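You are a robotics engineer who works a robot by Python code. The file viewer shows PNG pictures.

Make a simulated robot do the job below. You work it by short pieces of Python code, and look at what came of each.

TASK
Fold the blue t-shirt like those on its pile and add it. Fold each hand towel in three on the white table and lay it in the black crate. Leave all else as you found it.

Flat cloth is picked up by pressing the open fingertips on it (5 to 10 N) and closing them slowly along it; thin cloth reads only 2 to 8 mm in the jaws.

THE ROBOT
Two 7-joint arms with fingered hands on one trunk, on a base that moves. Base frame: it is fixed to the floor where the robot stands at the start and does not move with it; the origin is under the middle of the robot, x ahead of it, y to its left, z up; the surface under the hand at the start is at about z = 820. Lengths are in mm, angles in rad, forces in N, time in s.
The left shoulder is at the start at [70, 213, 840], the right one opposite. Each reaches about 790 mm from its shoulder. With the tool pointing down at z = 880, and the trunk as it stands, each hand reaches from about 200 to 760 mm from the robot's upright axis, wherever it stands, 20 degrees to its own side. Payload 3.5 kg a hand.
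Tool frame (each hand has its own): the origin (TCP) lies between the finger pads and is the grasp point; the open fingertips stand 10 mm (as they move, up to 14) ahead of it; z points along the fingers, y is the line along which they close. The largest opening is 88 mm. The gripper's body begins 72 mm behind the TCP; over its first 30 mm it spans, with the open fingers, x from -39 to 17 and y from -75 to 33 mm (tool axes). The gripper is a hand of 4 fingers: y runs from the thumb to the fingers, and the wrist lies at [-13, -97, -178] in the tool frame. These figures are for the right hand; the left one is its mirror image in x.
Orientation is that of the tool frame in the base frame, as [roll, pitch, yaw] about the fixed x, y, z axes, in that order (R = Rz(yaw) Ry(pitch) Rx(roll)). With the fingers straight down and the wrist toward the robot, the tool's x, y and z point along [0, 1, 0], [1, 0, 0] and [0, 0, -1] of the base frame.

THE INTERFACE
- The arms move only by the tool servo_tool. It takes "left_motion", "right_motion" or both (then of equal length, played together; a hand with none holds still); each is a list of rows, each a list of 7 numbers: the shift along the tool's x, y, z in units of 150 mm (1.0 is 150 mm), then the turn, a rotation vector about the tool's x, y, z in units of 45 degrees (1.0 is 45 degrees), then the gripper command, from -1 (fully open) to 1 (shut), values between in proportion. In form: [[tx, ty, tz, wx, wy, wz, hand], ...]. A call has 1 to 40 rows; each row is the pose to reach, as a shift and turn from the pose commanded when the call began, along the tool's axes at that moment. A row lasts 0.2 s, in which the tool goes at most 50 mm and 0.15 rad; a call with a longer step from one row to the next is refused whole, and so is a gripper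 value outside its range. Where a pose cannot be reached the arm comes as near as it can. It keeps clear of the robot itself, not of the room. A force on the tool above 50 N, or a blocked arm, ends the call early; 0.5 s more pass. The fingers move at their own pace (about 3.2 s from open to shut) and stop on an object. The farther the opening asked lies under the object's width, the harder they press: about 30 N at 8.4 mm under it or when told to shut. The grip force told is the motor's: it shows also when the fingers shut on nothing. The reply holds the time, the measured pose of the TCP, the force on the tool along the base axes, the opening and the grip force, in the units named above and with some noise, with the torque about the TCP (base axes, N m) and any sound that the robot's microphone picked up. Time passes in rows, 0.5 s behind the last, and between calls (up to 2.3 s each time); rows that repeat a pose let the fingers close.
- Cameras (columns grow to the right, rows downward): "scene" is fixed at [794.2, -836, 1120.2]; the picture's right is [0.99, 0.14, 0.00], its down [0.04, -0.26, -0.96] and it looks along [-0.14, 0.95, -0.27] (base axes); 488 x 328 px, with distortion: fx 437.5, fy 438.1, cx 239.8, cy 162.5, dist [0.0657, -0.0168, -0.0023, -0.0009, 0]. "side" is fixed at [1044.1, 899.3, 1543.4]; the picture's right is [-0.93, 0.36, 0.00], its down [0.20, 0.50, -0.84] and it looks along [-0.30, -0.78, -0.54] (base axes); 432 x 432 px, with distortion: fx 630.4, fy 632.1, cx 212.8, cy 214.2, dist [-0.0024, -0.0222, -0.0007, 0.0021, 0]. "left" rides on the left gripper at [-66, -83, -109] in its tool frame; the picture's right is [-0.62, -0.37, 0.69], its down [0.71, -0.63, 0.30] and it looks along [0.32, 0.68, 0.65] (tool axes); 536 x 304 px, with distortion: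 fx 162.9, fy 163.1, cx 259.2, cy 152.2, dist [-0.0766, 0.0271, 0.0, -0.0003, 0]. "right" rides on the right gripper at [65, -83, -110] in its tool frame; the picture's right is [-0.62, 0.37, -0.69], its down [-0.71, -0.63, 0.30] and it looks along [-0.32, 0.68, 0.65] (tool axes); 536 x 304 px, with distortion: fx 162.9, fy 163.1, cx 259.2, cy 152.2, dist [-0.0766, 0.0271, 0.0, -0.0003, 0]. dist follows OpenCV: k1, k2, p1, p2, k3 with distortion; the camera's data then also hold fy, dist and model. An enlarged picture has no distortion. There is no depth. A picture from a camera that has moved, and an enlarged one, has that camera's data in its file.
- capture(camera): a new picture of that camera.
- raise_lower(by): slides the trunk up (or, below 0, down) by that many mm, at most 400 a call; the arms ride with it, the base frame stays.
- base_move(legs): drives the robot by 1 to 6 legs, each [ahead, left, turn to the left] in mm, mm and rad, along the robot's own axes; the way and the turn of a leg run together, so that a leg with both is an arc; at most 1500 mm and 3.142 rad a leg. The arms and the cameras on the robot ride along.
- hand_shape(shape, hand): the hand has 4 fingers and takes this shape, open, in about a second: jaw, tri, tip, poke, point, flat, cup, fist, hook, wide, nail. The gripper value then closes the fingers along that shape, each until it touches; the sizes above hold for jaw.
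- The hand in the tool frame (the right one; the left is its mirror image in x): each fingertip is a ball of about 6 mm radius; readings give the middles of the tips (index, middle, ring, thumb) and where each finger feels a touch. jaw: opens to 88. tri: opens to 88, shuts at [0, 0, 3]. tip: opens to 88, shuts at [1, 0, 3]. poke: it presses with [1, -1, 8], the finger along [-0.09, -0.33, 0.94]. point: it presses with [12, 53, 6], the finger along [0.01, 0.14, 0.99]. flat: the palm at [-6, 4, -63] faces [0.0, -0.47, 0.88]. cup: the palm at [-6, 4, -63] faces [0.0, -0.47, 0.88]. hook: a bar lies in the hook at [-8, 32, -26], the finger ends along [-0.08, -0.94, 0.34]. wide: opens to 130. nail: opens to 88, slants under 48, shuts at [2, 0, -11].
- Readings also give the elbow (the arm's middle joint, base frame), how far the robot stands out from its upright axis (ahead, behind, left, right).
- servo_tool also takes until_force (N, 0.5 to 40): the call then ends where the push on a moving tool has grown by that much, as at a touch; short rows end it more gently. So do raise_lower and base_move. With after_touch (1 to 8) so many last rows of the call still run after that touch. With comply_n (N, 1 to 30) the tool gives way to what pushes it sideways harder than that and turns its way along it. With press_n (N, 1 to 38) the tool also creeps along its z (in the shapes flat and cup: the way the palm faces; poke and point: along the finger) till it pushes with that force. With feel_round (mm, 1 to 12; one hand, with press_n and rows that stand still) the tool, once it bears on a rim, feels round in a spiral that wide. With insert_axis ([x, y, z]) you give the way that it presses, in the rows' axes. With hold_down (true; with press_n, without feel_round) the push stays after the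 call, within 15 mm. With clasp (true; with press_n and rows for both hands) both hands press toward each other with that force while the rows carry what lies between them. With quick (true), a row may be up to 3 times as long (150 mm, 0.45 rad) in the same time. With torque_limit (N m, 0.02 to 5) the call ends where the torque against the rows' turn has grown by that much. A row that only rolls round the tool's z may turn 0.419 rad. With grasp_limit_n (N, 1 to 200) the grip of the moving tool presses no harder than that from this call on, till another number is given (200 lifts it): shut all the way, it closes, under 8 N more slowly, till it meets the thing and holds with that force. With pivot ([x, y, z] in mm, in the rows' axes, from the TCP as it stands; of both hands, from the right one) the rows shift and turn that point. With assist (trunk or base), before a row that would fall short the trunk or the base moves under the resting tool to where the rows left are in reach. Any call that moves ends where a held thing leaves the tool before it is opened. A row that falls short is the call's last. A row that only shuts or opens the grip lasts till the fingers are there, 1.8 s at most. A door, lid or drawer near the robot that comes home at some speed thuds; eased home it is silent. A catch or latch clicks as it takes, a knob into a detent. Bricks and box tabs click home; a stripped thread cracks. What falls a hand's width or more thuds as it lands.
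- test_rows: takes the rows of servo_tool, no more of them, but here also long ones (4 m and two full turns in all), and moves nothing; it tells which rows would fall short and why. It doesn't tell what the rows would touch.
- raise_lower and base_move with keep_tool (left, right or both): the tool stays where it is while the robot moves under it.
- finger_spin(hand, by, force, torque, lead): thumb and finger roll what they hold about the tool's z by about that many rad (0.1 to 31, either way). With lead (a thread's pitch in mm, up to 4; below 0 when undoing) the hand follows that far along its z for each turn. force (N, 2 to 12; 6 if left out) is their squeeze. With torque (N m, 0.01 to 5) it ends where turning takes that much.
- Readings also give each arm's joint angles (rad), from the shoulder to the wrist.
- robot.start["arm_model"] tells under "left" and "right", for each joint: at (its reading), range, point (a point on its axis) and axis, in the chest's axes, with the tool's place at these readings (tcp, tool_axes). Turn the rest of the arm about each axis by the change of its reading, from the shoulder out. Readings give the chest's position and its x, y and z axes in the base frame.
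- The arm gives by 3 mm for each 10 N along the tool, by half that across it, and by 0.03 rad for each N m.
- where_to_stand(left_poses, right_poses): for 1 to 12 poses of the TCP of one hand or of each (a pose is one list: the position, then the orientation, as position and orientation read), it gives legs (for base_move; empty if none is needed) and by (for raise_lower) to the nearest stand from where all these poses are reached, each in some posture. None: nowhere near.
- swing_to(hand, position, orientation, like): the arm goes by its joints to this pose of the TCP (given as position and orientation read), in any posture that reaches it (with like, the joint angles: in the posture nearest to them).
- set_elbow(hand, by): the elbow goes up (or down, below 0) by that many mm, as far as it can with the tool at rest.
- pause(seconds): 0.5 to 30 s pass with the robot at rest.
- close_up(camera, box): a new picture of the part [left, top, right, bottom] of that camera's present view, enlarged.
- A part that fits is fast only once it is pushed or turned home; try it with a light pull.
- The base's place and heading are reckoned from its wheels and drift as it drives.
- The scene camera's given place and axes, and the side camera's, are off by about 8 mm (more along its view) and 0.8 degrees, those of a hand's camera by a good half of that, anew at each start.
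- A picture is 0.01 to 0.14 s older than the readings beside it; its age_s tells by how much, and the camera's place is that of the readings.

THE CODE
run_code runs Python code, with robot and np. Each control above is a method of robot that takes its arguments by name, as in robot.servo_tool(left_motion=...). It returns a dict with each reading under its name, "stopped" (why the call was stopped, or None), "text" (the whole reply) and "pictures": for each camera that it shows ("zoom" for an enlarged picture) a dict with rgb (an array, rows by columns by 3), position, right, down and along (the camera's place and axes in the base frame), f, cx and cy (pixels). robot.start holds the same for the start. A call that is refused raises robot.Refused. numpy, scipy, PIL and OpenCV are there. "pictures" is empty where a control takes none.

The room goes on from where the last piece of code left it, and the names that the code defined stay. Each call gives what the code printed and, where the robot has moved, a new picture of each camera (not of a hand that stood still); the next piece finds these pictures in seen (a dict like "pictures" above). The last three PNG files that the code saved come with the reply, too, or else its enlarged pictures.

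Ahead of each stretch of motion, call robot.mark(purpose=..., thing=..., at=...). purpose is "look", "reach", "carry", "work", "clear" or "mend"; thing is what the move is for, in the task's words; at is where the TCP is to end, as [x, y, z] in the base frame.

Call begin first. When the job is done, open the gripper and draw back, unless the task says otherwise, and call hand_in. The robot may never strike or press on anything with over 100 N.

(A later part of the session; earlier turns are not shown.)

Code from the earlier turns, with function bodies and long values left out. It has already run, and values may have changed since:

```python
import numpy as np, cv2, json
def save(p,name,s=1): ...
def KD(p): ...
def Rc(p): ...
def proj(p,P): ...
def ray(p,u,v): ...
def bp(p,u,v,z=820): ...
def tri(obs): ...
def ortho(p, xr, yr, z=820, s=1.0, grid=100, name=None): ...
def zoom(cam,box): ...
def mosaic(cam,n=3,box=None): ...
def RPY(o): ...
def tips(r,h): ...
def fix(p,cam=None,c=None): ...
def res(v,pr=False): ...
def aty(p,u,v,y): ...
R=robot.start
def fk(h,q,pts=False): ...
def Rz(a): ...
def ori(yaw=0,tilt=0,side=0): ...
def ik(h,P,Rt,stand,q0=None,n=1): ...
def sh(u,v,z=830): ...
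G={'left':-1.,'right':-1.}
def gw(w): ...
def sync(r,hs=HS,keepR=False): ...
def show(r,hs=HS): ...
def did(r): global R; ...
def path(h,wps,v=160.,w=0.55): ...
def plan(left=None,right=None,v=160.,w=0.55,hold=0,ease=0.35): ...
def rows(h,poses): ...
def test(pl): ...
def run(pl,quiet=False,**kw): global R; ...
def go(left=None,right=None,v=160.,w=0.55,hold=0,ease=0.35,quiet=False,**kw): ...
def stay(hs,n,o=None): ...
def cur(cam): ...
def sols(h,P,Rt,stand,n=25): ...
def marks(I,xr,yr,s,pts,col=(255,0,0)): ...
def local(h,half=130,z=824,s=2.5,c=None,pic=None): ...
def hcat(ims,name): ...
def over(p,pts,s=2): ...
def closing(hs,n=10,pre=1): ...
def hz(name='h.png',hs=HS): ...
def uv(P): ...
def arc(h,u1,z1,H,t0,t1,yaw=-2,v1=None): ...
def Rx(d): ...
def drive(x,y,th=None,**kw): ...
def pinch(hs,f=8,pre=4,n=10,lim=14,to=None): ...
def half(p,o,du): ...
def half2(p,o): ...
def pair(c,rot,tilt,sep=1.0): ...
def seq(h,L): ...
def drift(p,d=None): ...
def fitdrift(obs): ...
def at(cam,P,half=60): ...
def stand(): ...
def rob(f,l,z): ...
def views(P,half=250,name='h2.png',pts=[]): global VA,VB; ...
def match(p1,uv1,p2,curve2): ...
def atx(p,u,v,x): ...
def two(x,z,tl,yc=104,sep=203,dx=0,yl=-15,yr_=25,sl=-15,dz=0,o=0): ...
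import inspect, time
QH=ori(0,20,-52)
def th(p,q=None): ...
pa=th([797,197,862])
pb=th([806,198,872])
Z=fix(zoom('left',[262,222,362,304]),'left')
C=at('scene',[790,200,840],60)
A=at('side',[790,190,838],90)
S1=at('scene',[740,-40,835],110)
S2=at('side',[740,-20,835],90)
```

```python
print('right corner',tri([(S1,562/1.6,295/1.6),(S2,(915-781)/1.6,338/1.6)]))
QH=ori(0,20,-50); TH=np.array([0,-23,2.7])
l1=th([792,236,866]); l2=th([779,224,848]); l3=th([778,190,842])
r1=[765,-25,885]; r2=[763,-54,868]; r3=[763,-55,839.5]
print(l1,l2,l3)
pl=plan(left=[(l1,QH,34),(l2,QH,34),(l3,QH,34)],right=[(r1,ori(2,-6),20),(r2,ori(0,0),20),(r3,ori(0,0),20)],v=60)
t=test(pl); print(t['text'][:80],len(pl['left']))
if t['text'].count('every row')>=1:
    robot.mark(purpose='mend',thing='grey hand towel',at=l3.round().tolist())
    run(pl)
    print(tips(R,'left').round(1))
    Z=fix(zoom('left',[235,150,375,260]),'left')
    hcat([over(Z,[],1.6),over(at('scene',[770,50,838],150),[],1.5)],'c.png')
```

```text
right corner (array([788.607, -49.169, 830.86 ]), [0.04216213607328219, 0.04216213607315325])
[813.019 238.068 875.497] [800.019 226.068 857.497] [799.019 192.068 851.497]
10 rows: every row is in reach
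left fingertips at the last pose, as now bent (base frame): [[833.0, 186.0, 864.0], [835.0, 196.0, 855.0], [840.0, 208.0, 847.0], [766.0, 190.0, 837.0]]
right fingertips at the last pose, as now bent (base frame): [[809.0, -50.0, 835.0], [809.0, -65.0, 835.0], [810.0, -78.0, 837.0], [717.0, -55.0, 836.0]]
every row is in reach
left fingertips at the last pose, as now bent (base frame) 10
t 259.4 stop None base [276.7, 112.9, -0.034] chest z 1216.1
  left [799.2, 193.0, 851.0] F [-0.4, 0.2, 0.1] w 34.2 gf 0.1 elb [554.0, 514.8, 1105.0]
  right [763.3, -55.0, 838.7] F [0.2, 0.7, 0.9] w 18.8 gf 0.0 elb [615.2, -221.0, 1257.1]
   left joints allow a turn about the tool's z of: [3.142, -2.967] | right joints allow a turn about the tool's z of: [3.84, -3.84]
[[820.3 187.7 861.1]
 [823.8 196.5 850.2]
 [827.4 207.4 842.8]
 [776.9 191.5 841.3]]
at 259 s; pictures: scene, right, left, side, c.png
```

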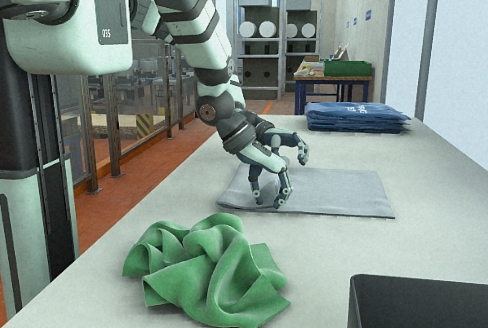

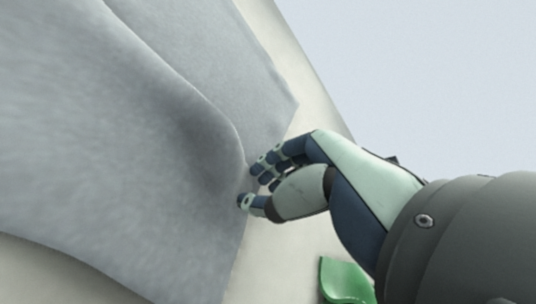

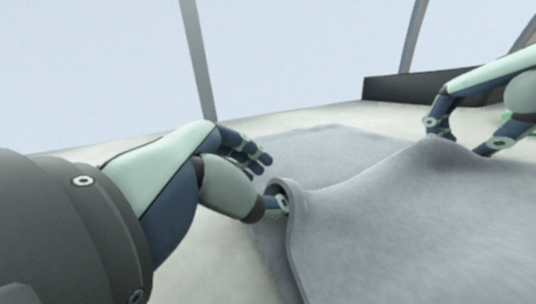

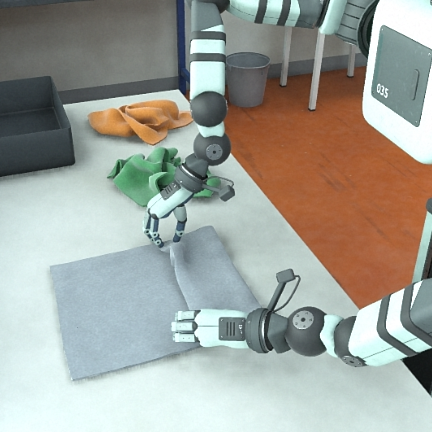

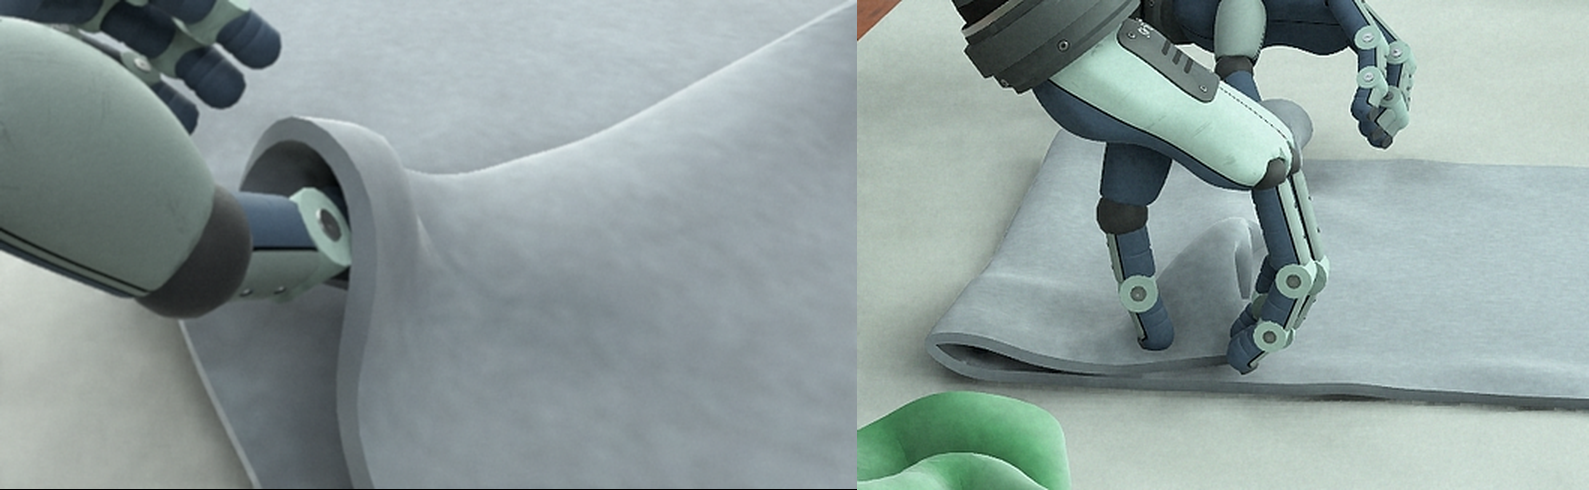

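```python
robot.mark(purpose='mend',thing='grey hand towel',at=[797,189,848])
pl=plan(left=[([797,189,848.5],QH,0)],right=[([763,-55,837.5],None,20)],v=8,hold=4)
n=len(pl['left']); pl['left']=[(p,q,float(g)) for (p,q,_),g in zip(pl['left'],np.minimum(1,np.linspace(G['left'],1.3,n)))]
run(pl,grasp_limit_n=12)
print(n,R['left_fingertips'])
Z=fix(zoom('left',[215,130,355,240]),'left')
hcat([over(Z,[],1.6),over(at('scene',[790,190,838],90),[],1.3)],'c.png')
```

```text
t 262.5 stop None base [276.7, 112.9, -0.034] chest z 1216.1
  left [797.2, 189.5, 848.2] F [-0.2, 0.0, -0.1] w 6.1 gf 11.9 elb [555.1, 512.9, 1102.0]
  right [763.4, -54.7, 836.8] F [0.2, 0.4, 1.0] w 19.0 gf 5.0 elb [615.1, -219.9, 1255.9]
   left joints allow a turn about the tool's z of: [3.142, -2.967] | right joints allow a turn about the tool's z of: [4.014, -3.84]
7 [[-5.1, 7.4, 3.0], [8.9, 8.2, 1.6], [23.0, 3.7, 0.3], [-0.6, -5.7, 1.0]]
at 263 s; pictures: scene, left, side, c.png
```

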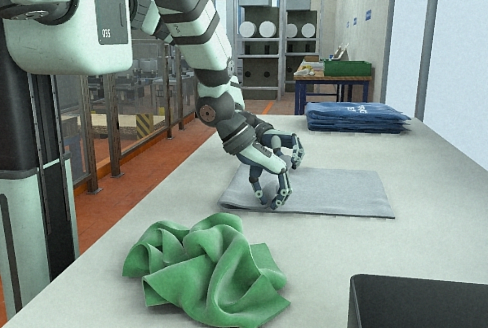

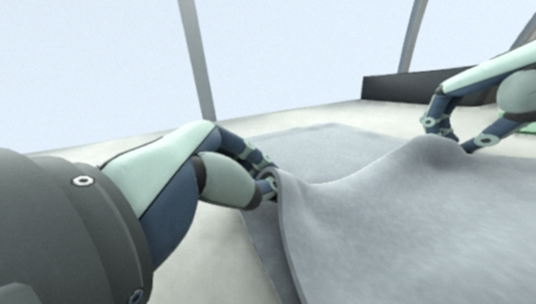

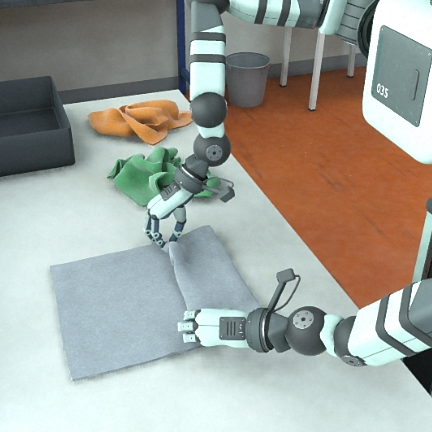

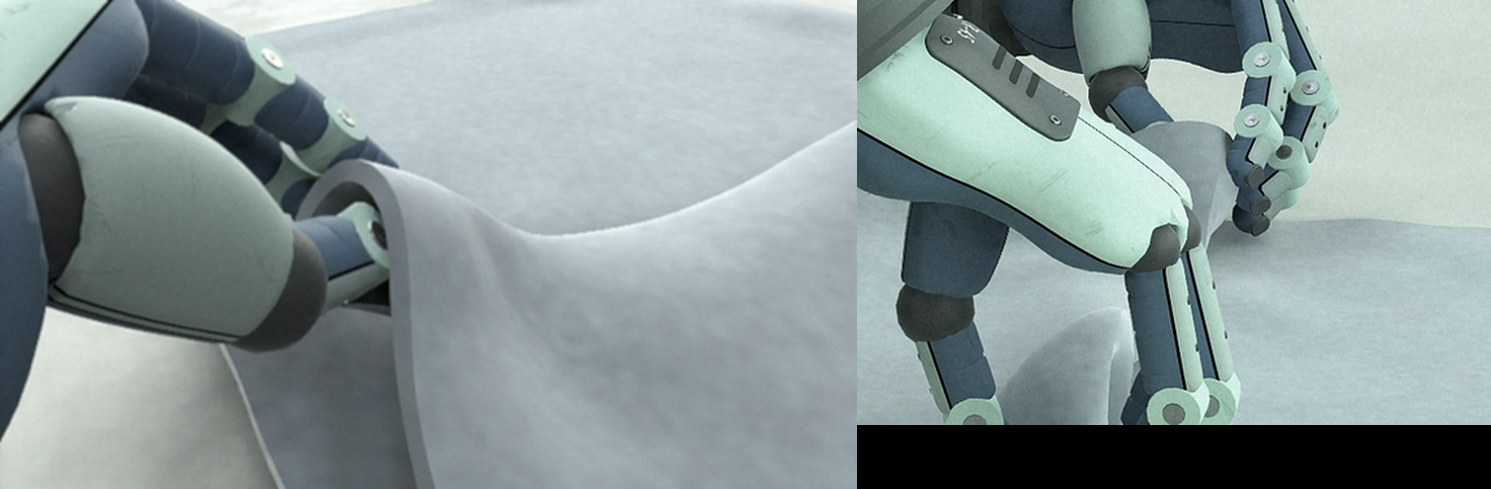

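```python
pl=plan(left=[([795,197,872],ori(0,27,-47),0),([787,213,900],ori(0,42,-40),0)],right=[([763,-55,835.5],None,20)],v=70)
t=test(pl); print(t['text'][:60])
if 'every row' in t['text']:
    robot.mark(purpose='mend',thing='grey hand towel',at=[787,213,900])
    run(pl)
    hcat([over(at('side',[780,70,850],150),[],1.5),over(at('scene',[770,50,850],150),[],1.5)],'c.png')
```

```text
5 rows: every row is in reach
left fingertips at the last pose, as now bent (base frame): [[793.0, 208.0, 905.0], [797.0, 219.0, 899.0], [800.0, 231.0, 890.0], [783.0, 212.0, 895.0]]
right fingertips at the last pose, as now bent (base frame): [[774.0, -50.0, 831.0], [776.0, -65.0, 832.0], [772.0, -78.0, 834.0], [753.0, -55.0, 833.0]]
every row is in reach
left fingertips at the last pose, as n
t 264.3 stop None base [276.7, 112.9, -0.034] chest z 1215.5
  left [786.9, 213.5, 899.3] F [-0.2, -0.2, 0.0] w 4.4 gf 11.7 elb [534.9, 527.0, 1095.0]
  right [764.1, -54.8, 836.0] F [-0.2, 1.0, 3.4] w 11.5 gf 1.1 elb [614.9, -220.1, 1254.8]
   left joints allow a turn about the tool's z of: [2.967, -1.047] | right joints allow a turn about the tool's z of: [4.014, -3.84]
at 264 s; pictures: scene, right, left, side, c.png
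```

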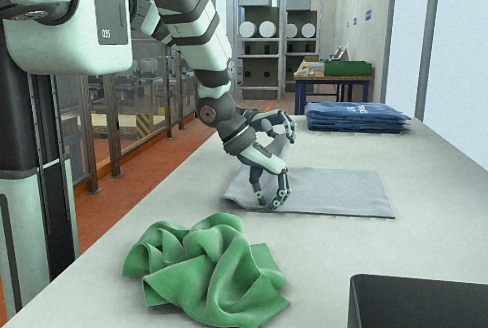

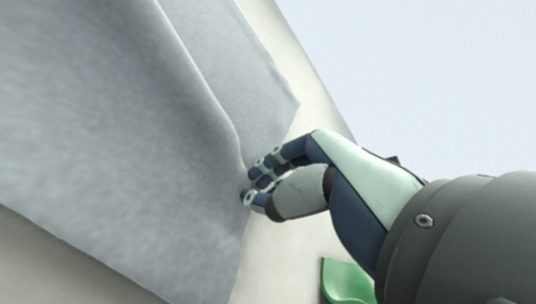

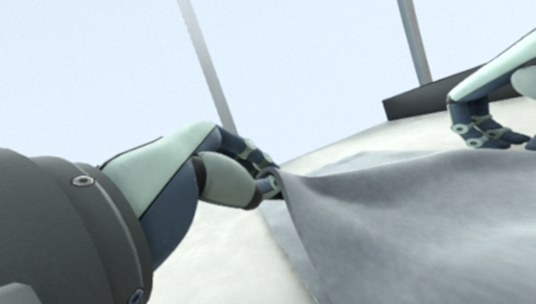

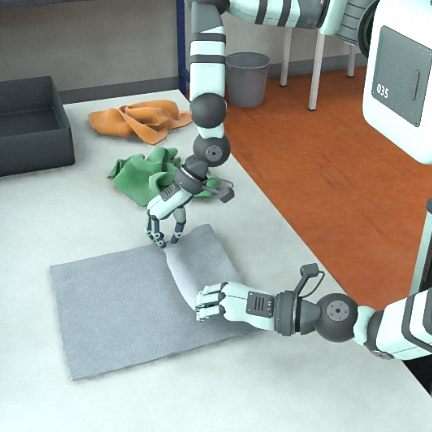

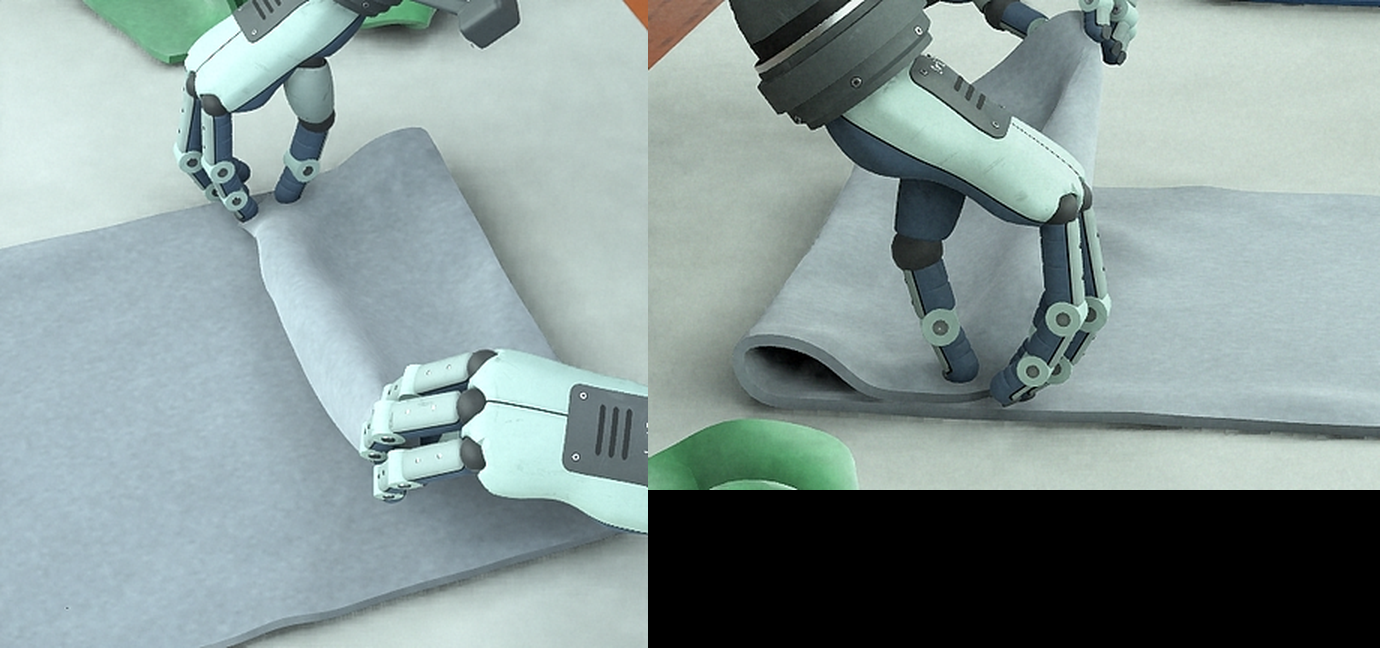

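```python
hcat([over(at('side',[785,40,850],90),[],1.4),over(fix(zoom('right',[110,20,290,200]),'right'),[],1.6),over(fix(zoom('left',[250,110,500,280]),'left'),[],1.3)],'c.png')
```

```text
at 264 s; pictures: none, as the robot has not moved
```

```python
import os
print(os.getcwd(), [ (f,round(time.time()-os.path.getmtime(f))) for f in os.listdir('.') if f.endswith('.png')][:40])
ims=[over(at('side',[785,40,850],90),[],1.2),over(fix(zoom('right',[110,20,290,200]),'right'),[],1.4),over(fix(zoom('left',[250,110,500,280]),'left'),[],1.1)]
print([i.size for i in ims])
hcat(ims,'d.png')
```

```text
/workdir/runs/start0 [('za.png', 8793), ('o3.png', 8809), ('m_side.png', 8713), ('zy.png', 8739), ('h3.png', 7916), ('o_scene.png', 6048), ('m_right.png', 8703), ('zleft.png', 8411), ('zo.png', 8738), ('c.png', 6), ('s.png', 8829), ('h.png', 2900), ('zg.png', 8740), ('zright.png', 8410), ('z1.png', 2900), ('m_left.png', 8704), ('hh.png', 2375), ('h2.png', 2387), ('o1.png', 6280), ('d.png', 8828), ('l.png', 138), ('o2.png', 6280), ('z2.png', 3898), ('o.png', 2953), ('m_scene.png', 8714), ('o_side.png', 6048), ('zc.png', 8791), ('m.png', 3320), ('zb.png', 8792)]
[(518, 518), (750, 428), (589, 336)]
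at 264 s; pictures: d.png
```

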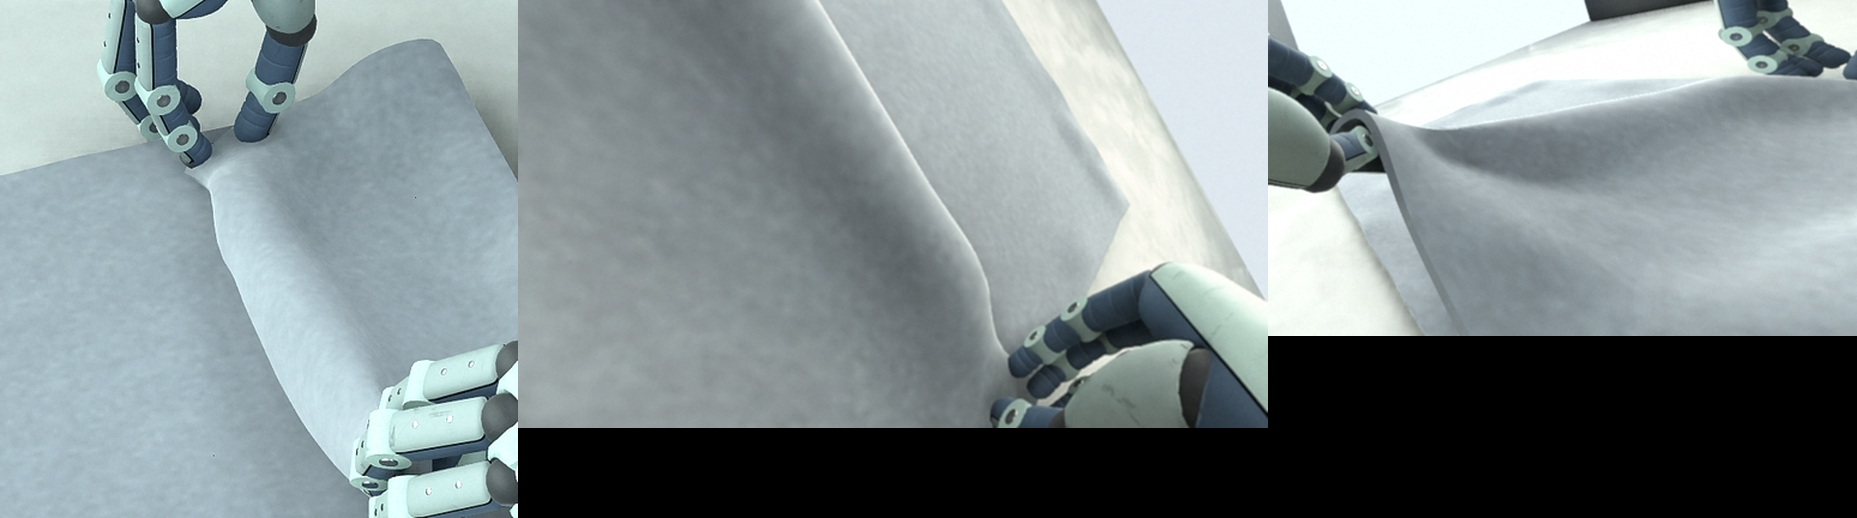

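```python
pl=plan(left=[([762,208,927],ori(0,48,-36),0),([725,200,948],ori(0,54,-32),0)],v=70)
t=test(pl); print(t['text'][:60])
if 'every row' in t['text']:
    robot.mark(purpose='mend',thing='grey hand towel',at=[725,200,948])
    run(pl)
    hcat([over(at('side',[760,60,870],130),[],1.5),over(at('scene',[760,50,870],150),[],1.5)],'c.png')
```

```text
6 rows: every row is in reach
left fingertips at the last pose, as now bent (base frame): [[729.0, 194.0, 954.0], [735.0, 207.0, 949.0], [736.0, 220.0, 942.0], [722.0, 198.0, 943.0]]
every row is in reach
left fingertips at the last pose, as n
t 266.2 stop None base [276.7, 112.9, -0.034] chest z 1215.8
  left [724.9, 201.1, 947.6] F [-0.3, -0.2, -0.4] w 4.6 gf 11.7 elb [500.1, 528.0, 1057.9]
   left joints allow a turn about the tool's z of: [1.571, -1.396]
at 266 s; pictures: scene, left, side, c.png
```

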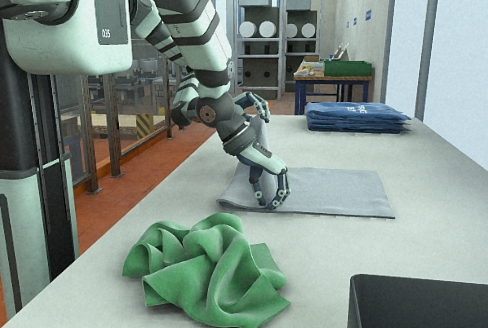

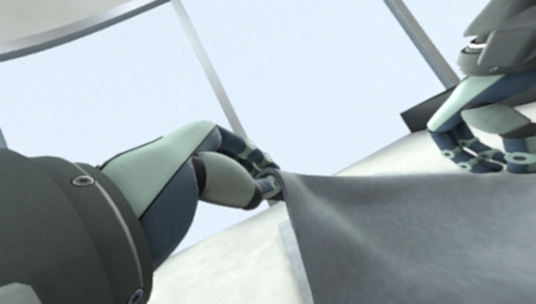

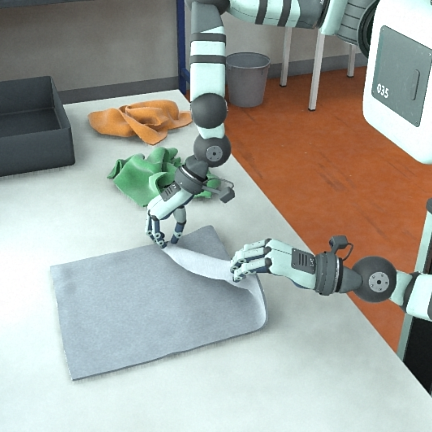

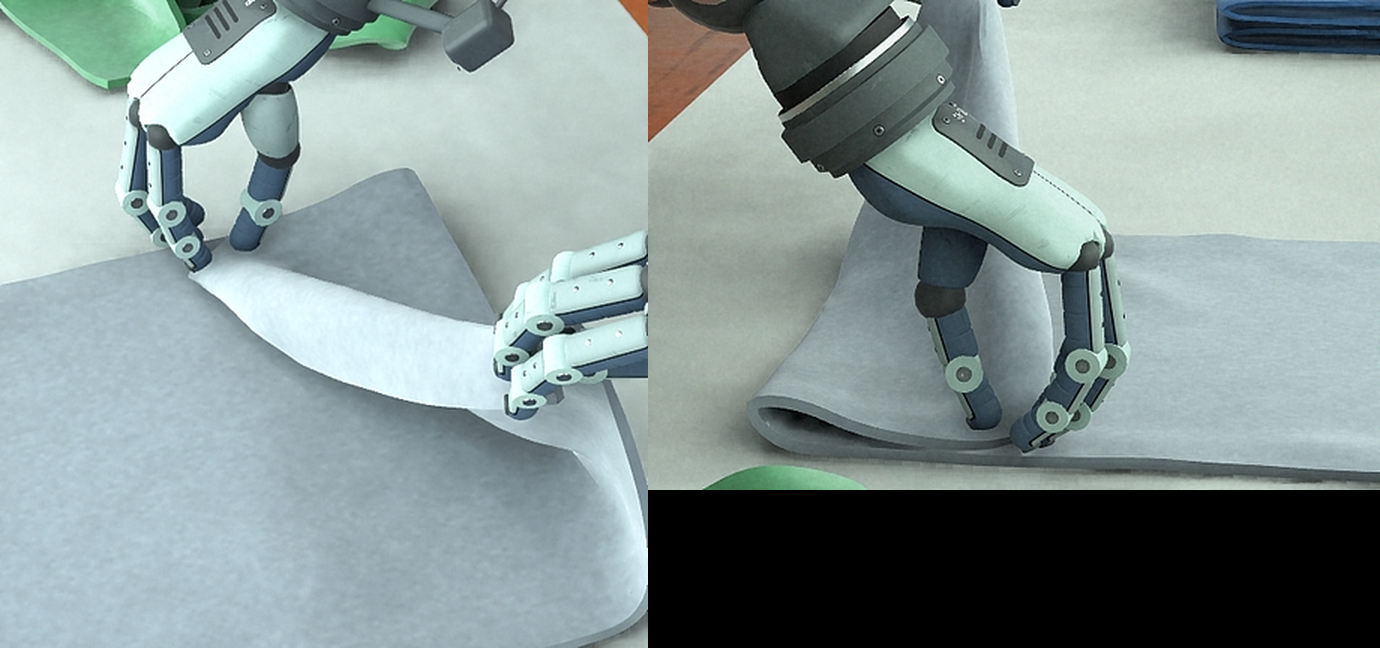

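```python
pl=plan(left=[([755,208,915],ori(0,50,-33),0),([772,213,878],ori(0,46,-33),0)],v=70)
t=test(pl); print(t['text'][:60])
if 'every row' in t['text']:
    robot.mark(purpose='mend',thing='grey hand towel',at=[772,213,878])
    run(pl)
    hcat([over(at('side',[770,70,850],130),[],1.5),over(at('scene',[770,50,850],130),[],1.5)],'d.png')
```

```text
7 rows: every row is in reach
left fingertips at the last pose, as now bent (base frame): [[777.0, 207.0, 884.0], [783.0, 220.0, 877.0], [783.0, 233.0, 870.0], [769.0, 211.0, 874.0]]
every row is in reach
left fingertips at the last pose, as n
t 268.4 stop None base [276.7, 112.9, -0.034] chest z 1215.5
  left [772.3, 214.1, 877.4] F [-0.4, -0.2, -0.4] w 4.4 gf 12.4 elb [508.8, 521.1, 1055.0]
   left joints allow a turn about the tool's z of: [2.793, -2.618]
at 268 s; pictures: scene, left, side, d.png
```

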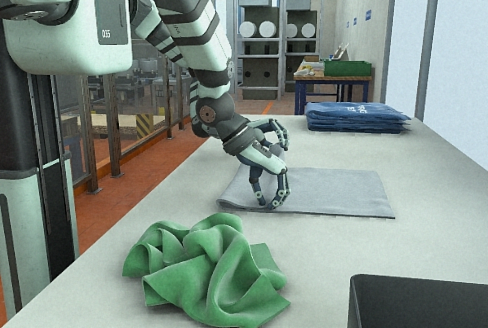

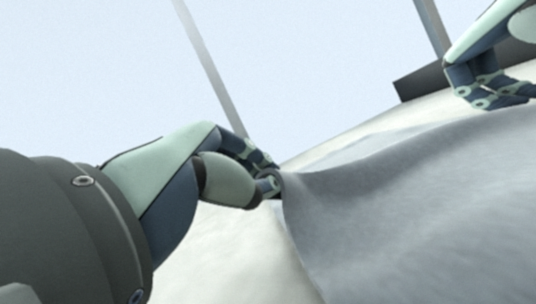

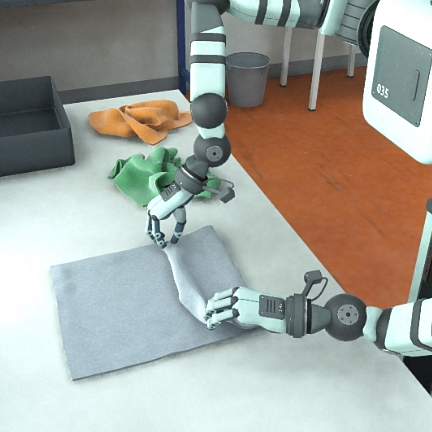

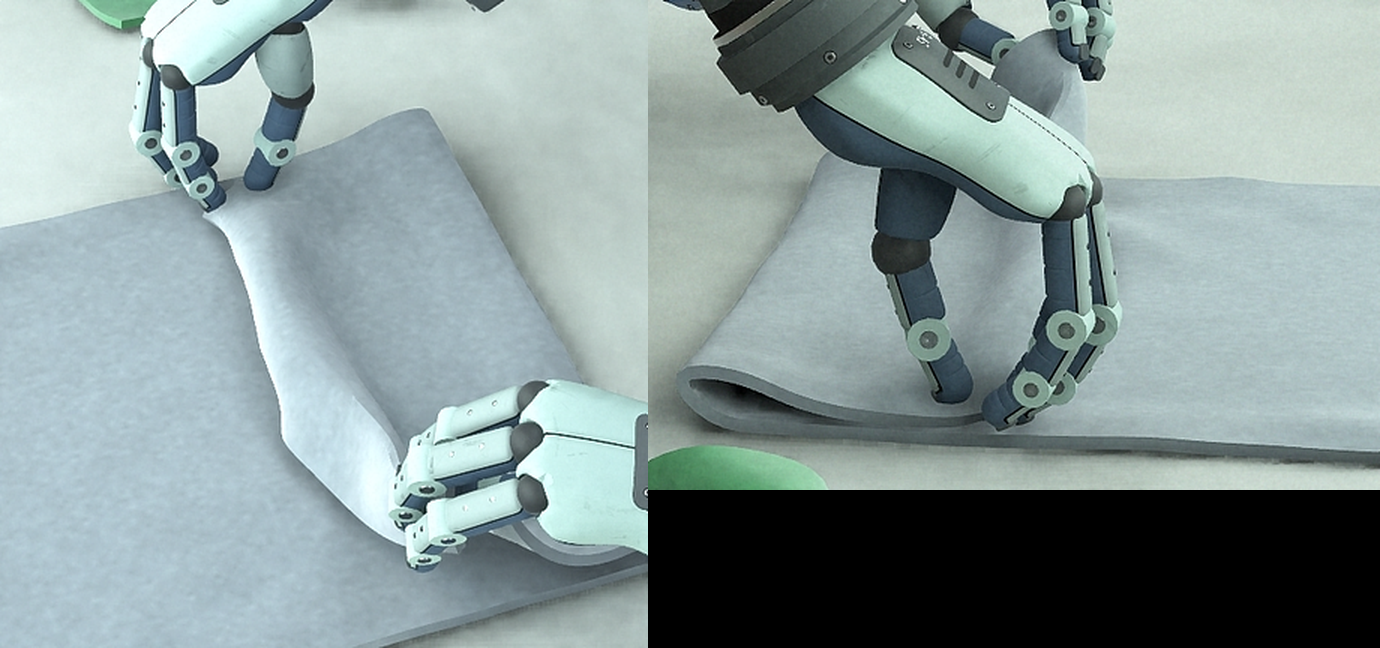

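```python
A=at('side',[770,70,850],130)
print([bp(A,u/1.5,v/1.5,826).round() for u,v in [(204,214),(250,300),(283,437)]])
pl=plan(left=[([757,211,864],ori(0,41,-34),0),([748,208,851],ori(0,35,-35),0)],v=60)
t=test(pl); print(t['text'][:260])
if 'every row' in t['text']:
    robot.mark(purpose='mend',thing='grey hand towel',at=[748,208,851])
    run(pl)
    hcat([over(at('side',[770,70,850],130),[],1.5),over(at('scene',[770,50,850],130),[],1.5)],'c.png')
```

```text
[array([783., -51., 826.]), array([784.,  15., 826.]), array([799., 102., 826.])]
4 rows: every row is in reach
left fingertips at the last pose, as now bent (base frame): [[754.0, 202.0, 856.0], [759.0, 214.0, 848.0], [758.0, 228.0, 841.0], [744.0, 206.0, 848.0]]
every row is in reach
left fingertips at the last pose, as now bent (base frame): [[754.0, 202.0, 856.0], [759.0, 214.0, 848.0], [758.0, 228.0, 841.0], [744.0, 206.0, 848.0]]
t 269.7 stop None base [276.7, 112.9, -0.034] chest z 1215.5
  left [747.8, 208.5, 850.6] F [0.2, 0.0, 0.2] w 4.4 gf 12.0 elb [506.1, 528.0, 1062.1]
   left joints allow a turn about the tool's z of: [2.967, -1.222]
at 270 s; pictures: scene, left, side, c.png
```

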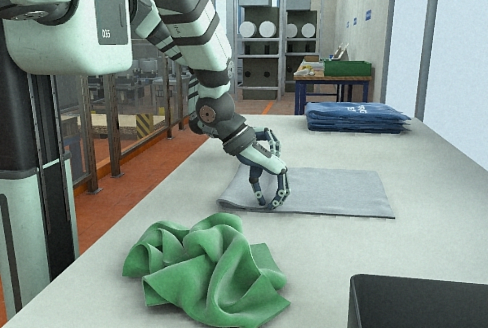

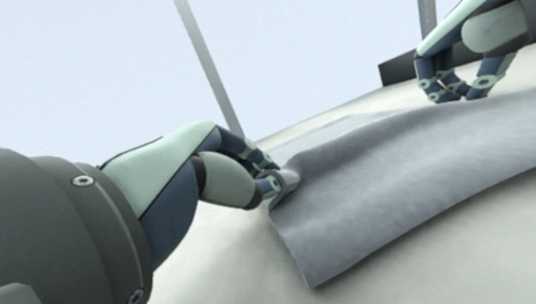

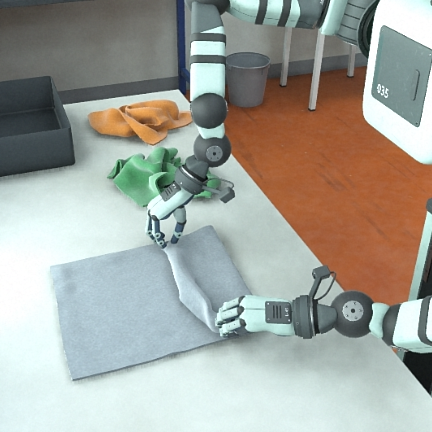

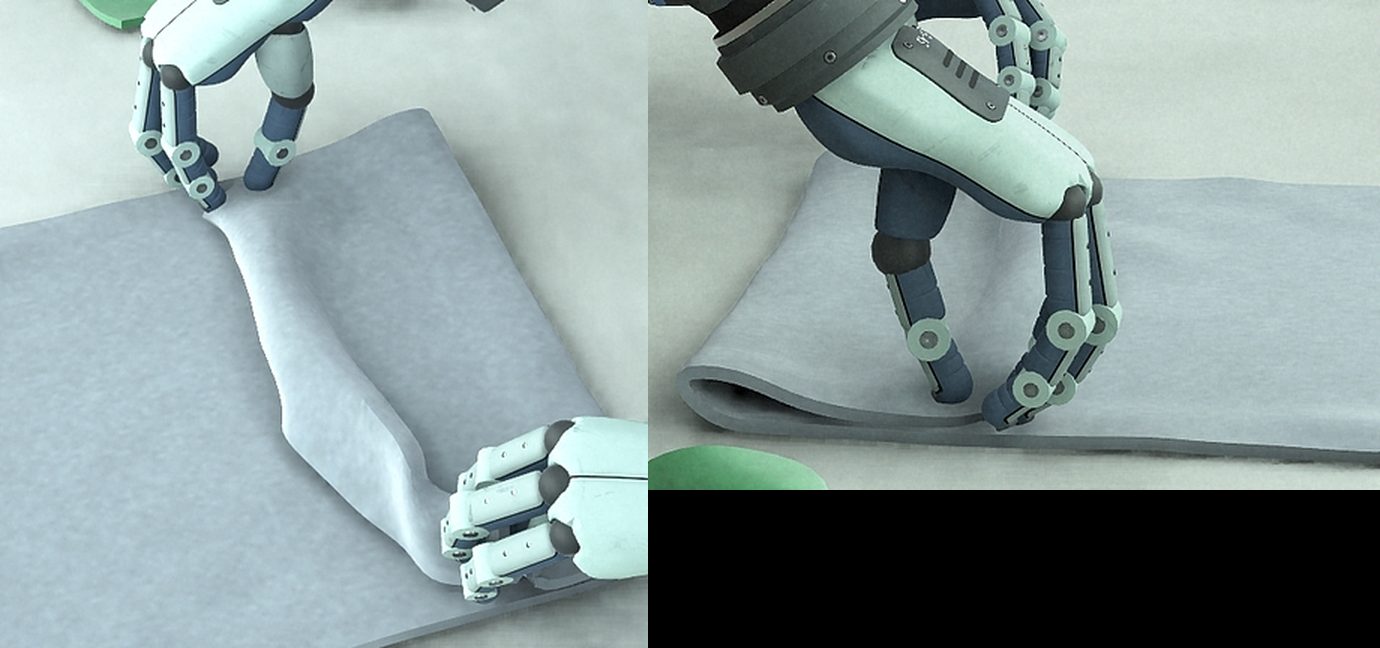

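```python
Q0=ori(0,0)
pl=plan(right=[([766,-48,868],Q0,10),([775,55,876],Q0,10),([777,72,862],Q0,10),([777,72,840],Q0,10)],v=110)
t=test(pl); print(t['text'][:60])
if 'every row' in t['text']:
    robot.mark(purpose='mend',thing='grey hand towel',at=[777,72,840])
    run(pl)
    hcat([over(at('side',[770,70,850],130),[],1.5),over(at('scene',[770,50,850],130),[],1.5)],'d.png')
```

```text
9 rows: every row is in reach
right fingertips at the last pose, as now bent (base frame): [[788.0, 77.0, 835.0], [788.0, 62.0, 836.0], [783.0, 49.0, 839.0], [766.0, 72.0, 837.0]]
every row is in reach
right fingertips at the last pose, as 
t 271.9 stop None base [276.7, 112.9, -0.034] chest z 1215.9
  right [777.9, 72.5, 838.3] F [-0.1, 0.5, 1.2] w 10.7 gf 0.0 elb [640.8, -104.0, 1239.0]
   right joints allow a turn about the tool's z of: [1.047, -2.967]
at 272 s; pictures: scene, right, side, d.png
```

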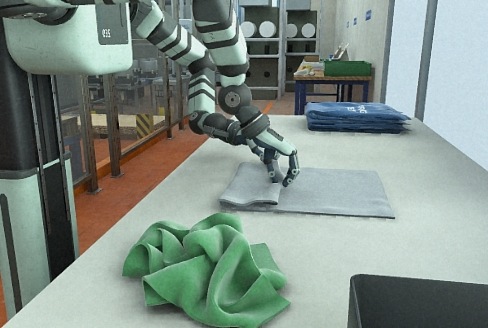

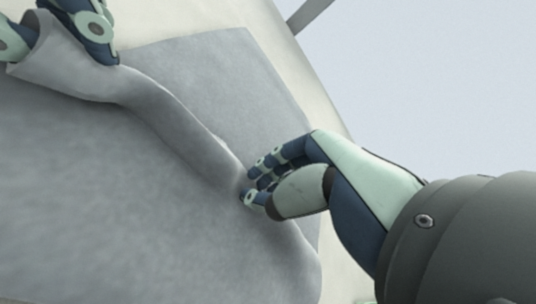

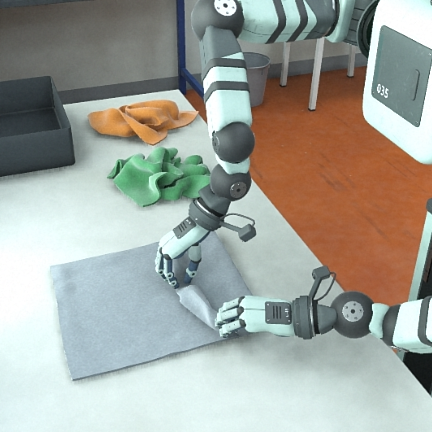

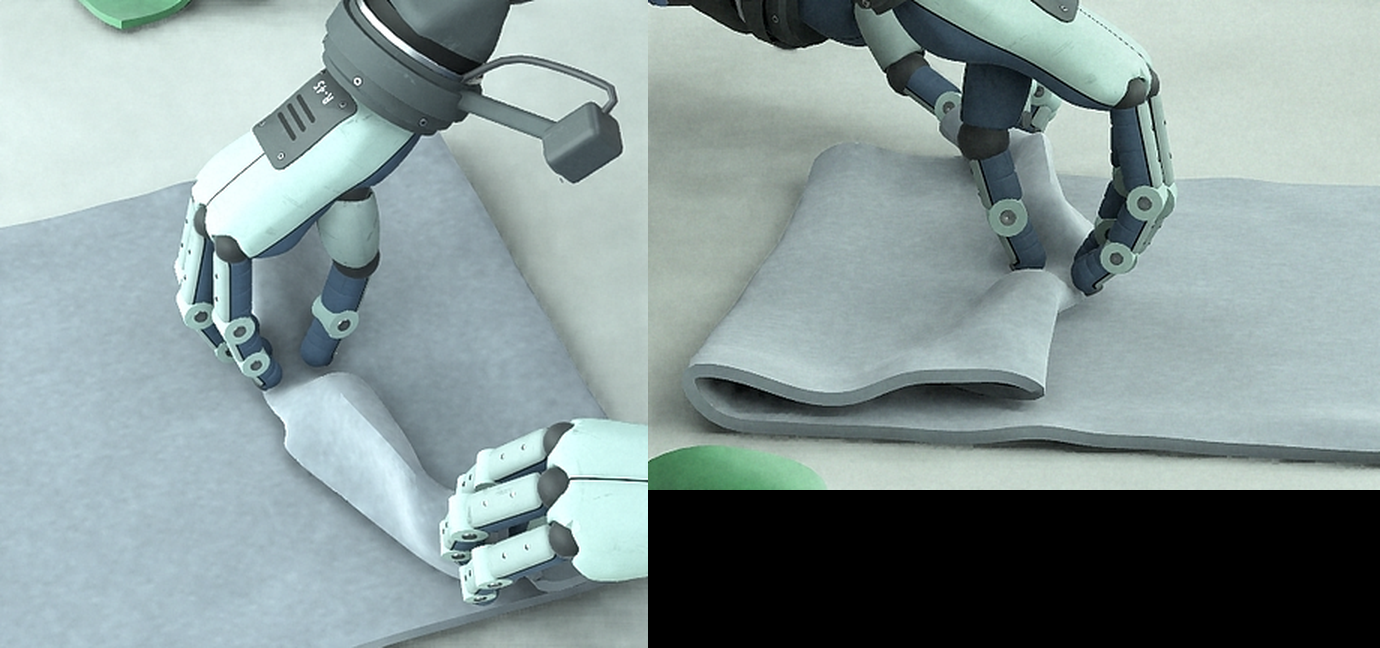

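```python
pl=plan(left=[([796,213,851],ori(0,35,-35),0)],right=[([797,70,841],Q0,10)],v=45)
t=test(pl); print(t['text'][:60])
if 'every row' in t['text']:
    robot.mark(purpose='mend',thing='grey hand towel',at=[796,213,851])
    run(pl)
    hcat([over(at('side',[770,70,850],130),[],1.5),over(at('scene',[770,50,850],130),[],1.5)],'c.png')
```

```text
6 rows: every row is in reach
left fingertips at the last pose, as now bent (base frame): [[802.0, 207.0, 856.0], [807.0, 219.0, 848.0], [806.0, 233.0, 841.0], [792.0, 211.0, 848.0]]
right fingertips at the last pose, as now bent (base frame): [[809.0, 75.0, 836.0], [809.0, 60.0, 837.0], [809.0, 47.0, 840.0], [787.0, 70.0, 838.0]]
every row is in reach
left fingertips at the last pose, as n
t 273.7 stop None base [276.7, 112.9, -0.034] chest z 1215.9
  left [796.3, 214.0, 850.9] F [0.0, 0.1, 0.2] w 4.4 gf 12.1 elb [523.9, 520.1, 1071.1]
  right [797.8, 70.8, 840.1] F [-0.2, 0.4, 0.3] w 9.5 gf 0.1 elb [641.1, -105.2, 1239.8]
   left joints allow a turn about the tool's z of: [3.142, -1.396] | right joints allow a turn about the tool's z of: [1.047, -2.443]
at 274 s; pictures: scene, right, left, side, c.png
```

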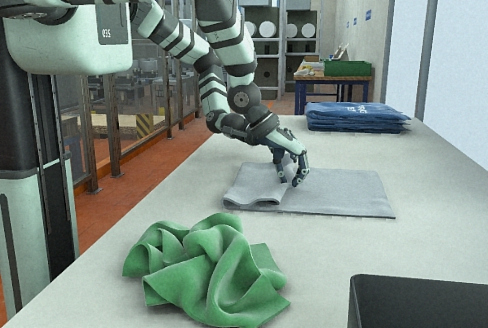

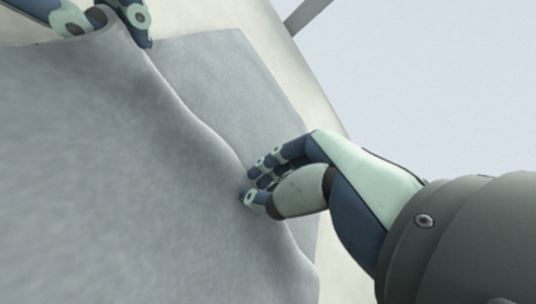

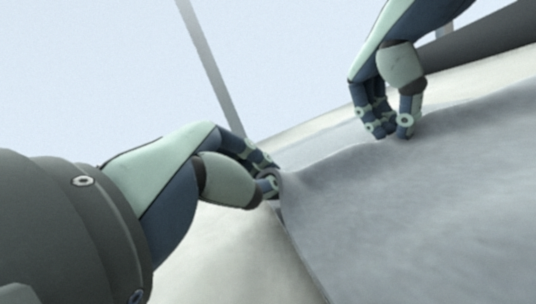

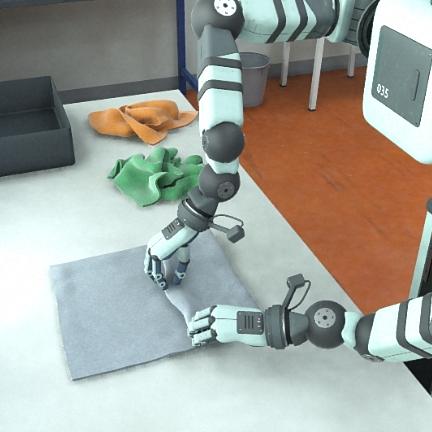

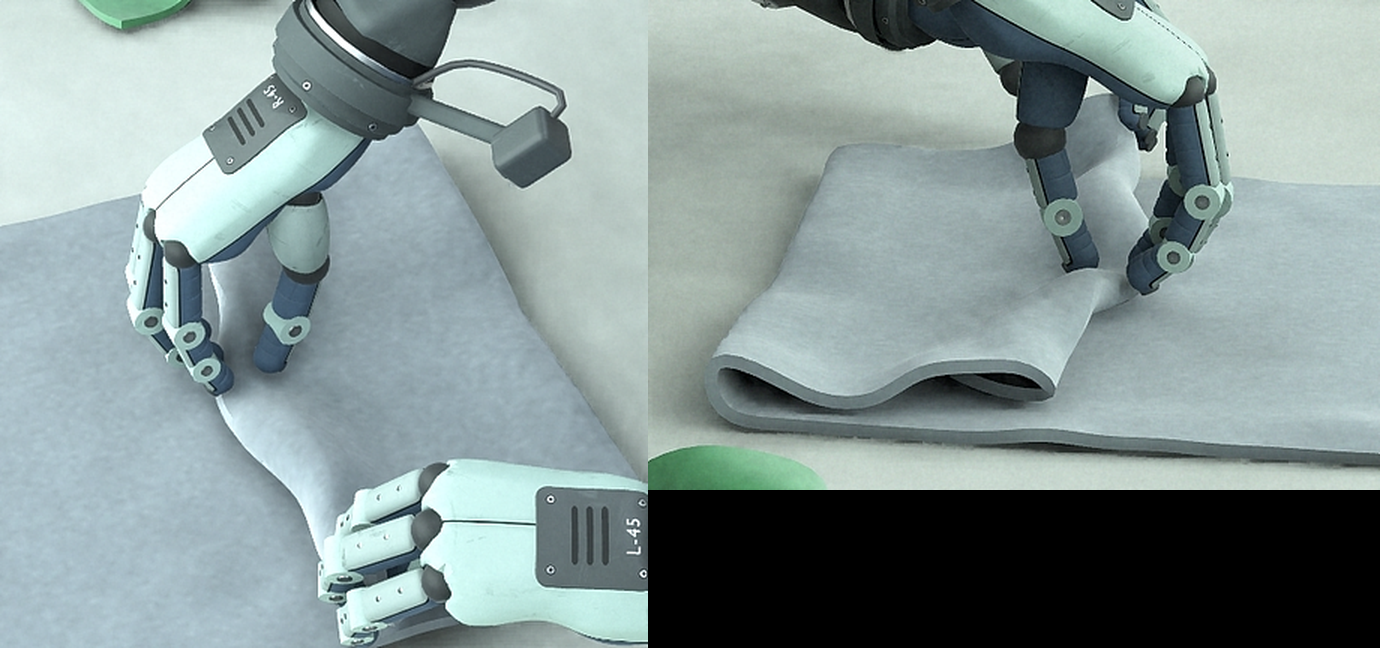

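```python
S1=at('scene',[770,-35,838],60); ZR=fix(zoom('right',[200,160,380,304]),'right')
hcat([over(S1,[],1.8),local('right',110,838,c=[770,10,0])],'d.png')
```

```text
at 274 s; pictures: d.png
```

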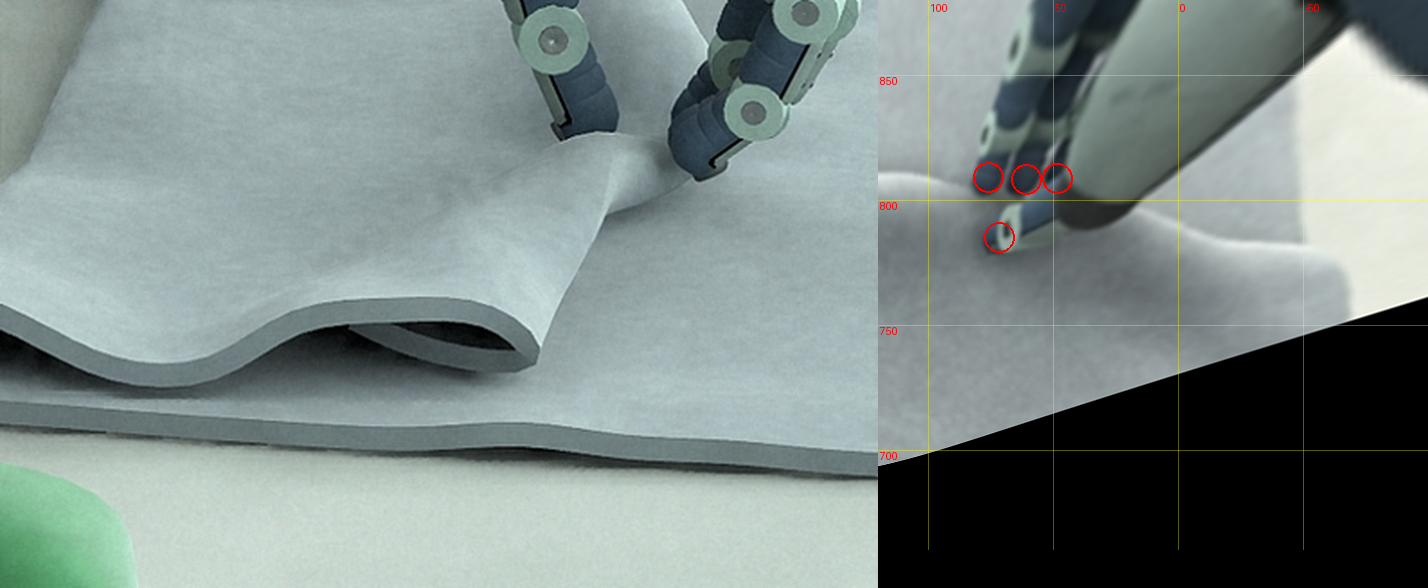

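```python
L1=[([770,212,912],ori(0,28,-38),0),([690,210,950],ori(0,5,-42),0)]
L2=[([600,210,925],ori(0,-18,-45),0),([540,210,862],ori(0,-35,-45),0)]
R1=[([822,66,852],ori(0,-8),10),([840,20,862],ori(0,-15),10),([825,-32,846],ori(0,-25),10)]
R2=[([700,-34,848],ori(0,-25),10),([545,-36,842],ori(-10,-25),10)]
for nm,kw in (('L',dict(left=L1+L2)),('R',dict(right=R1+R2)),('both',dict(left=L1+L2,right=R1+R2))):
    pl=plan(**kw,v=120); t=test(pl); print(nm,len(next(iter(pl.values()))),t['text'][:700],'\n')
```

```text
15 rows: every row is in reach
left fingertips at the last pose, as now bent (base frame): [[548.0, 204.0, 858.0], [541.0, 215.0, 850.0], [533.0, 227.0, 846.0], [537.0, 209.0, 864.0]]
L 15 every row is in reach
left fingertips at the last pose, as now bent (base frame): [[548.0, 204.0, 858.0], [541.0, 215.0, 850.0], [533.0, 227.0, 846.0], [537.0, 209.0, 864.0]] 

18 rows: every row is in reach
right fingertips at the last pose, as now bent (base frame): [[555.0, -32.0, 832.0], [552.0, -47.0, 833.0], [551.0, -60.0, 836.0], [534.0, -33.0, 843.0]]
R 18 every row is in reach
right fingertips at the last pose, as now bent (base frame): [[555.0, -32.0, 832.0], [552.0, -47.0, 833.0], [551.0, -60.0, 836.0], [534.0, -33.0, 843.0]] 

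18 rows: every row is in reach
left fingertips at the last pose, as now bent (base frame): [[548.0, 204.0, 858.0], [541.0, 215.0, 850.0], [533.0, 227.0, 846.0], [537.0, 209.0, 864.0]]
right fingertips at the last pose, as now bent (base frame): [[555.0, -32.0, 832.0], [552.0, -47.0, 833.0], [551.0, -60.0, 836.0], [534.0, -33.0, 843.0]]
both 18 every row is in reach
left fingertips at the last pose, as now bent (base frame): [[548.0, 204.0, 858.0], [541.0, 215.0, 850.0], [533.0, 227.0, 846.0], [537.0, 209.0, 864.0]]
right fingertips at the last pose, as now bent (base frame): [[555.0, -32.0, 832.0], [552.0, -47.0, 833.0], [551.0, -60.0, 836.0], [534.0, -33.0, 843.0]]
at 274 s; pictures: scene, side
```

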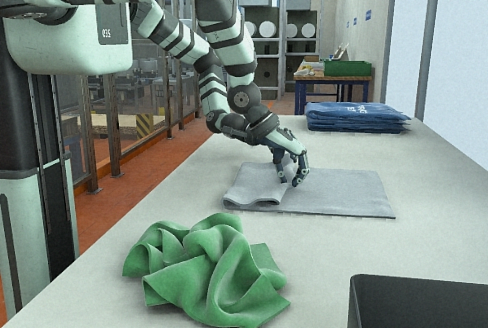

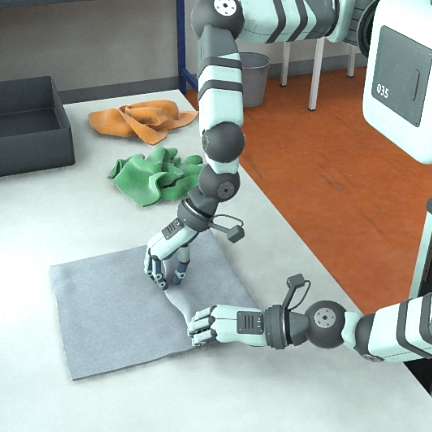

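```python
robot.mark(purpose='mend',thing='grey hand towel',at=[680,205,950])
go(left=[([790,212,872],ori(0,33,-36),0),([755,209,925],ori(0,22,-39),0),([680,203,952],ori(0,2,-42),0)],right=[([824,68,853],ori(0,-5),10),([845,30,866],ori(0,-14),10),([838,-25,862],ori(0,-25),10)],v=110)
hcat([over(at('side',[730,70,870],160),[],1.5),over(at('scene',[730,20,870],130),[],1.5)],'c.png')
```

```text
t 276.4 stop None base [276.7, 112.9, -0.034] chest z 1215.9
  left [680.0, 203.0, 951.2] F [-0.1, 0.1, -0.3] w 4.3 gf 12.0 elb [481.2, 589.1, 1178.2]
  right [838.3, -24.4, 861.0] F [0.2, 0.0, 0.9] w 10.1 gf 0.1 elb [638.1, -143.1, 1245.9]
   left joints allow a turn about the tool's z of: [3.316, -0.175] | right joints allow a turn about the tool's z of: [0.698, -1.222]
at 276 s; pictures: scene, right, left, side, c.png
```

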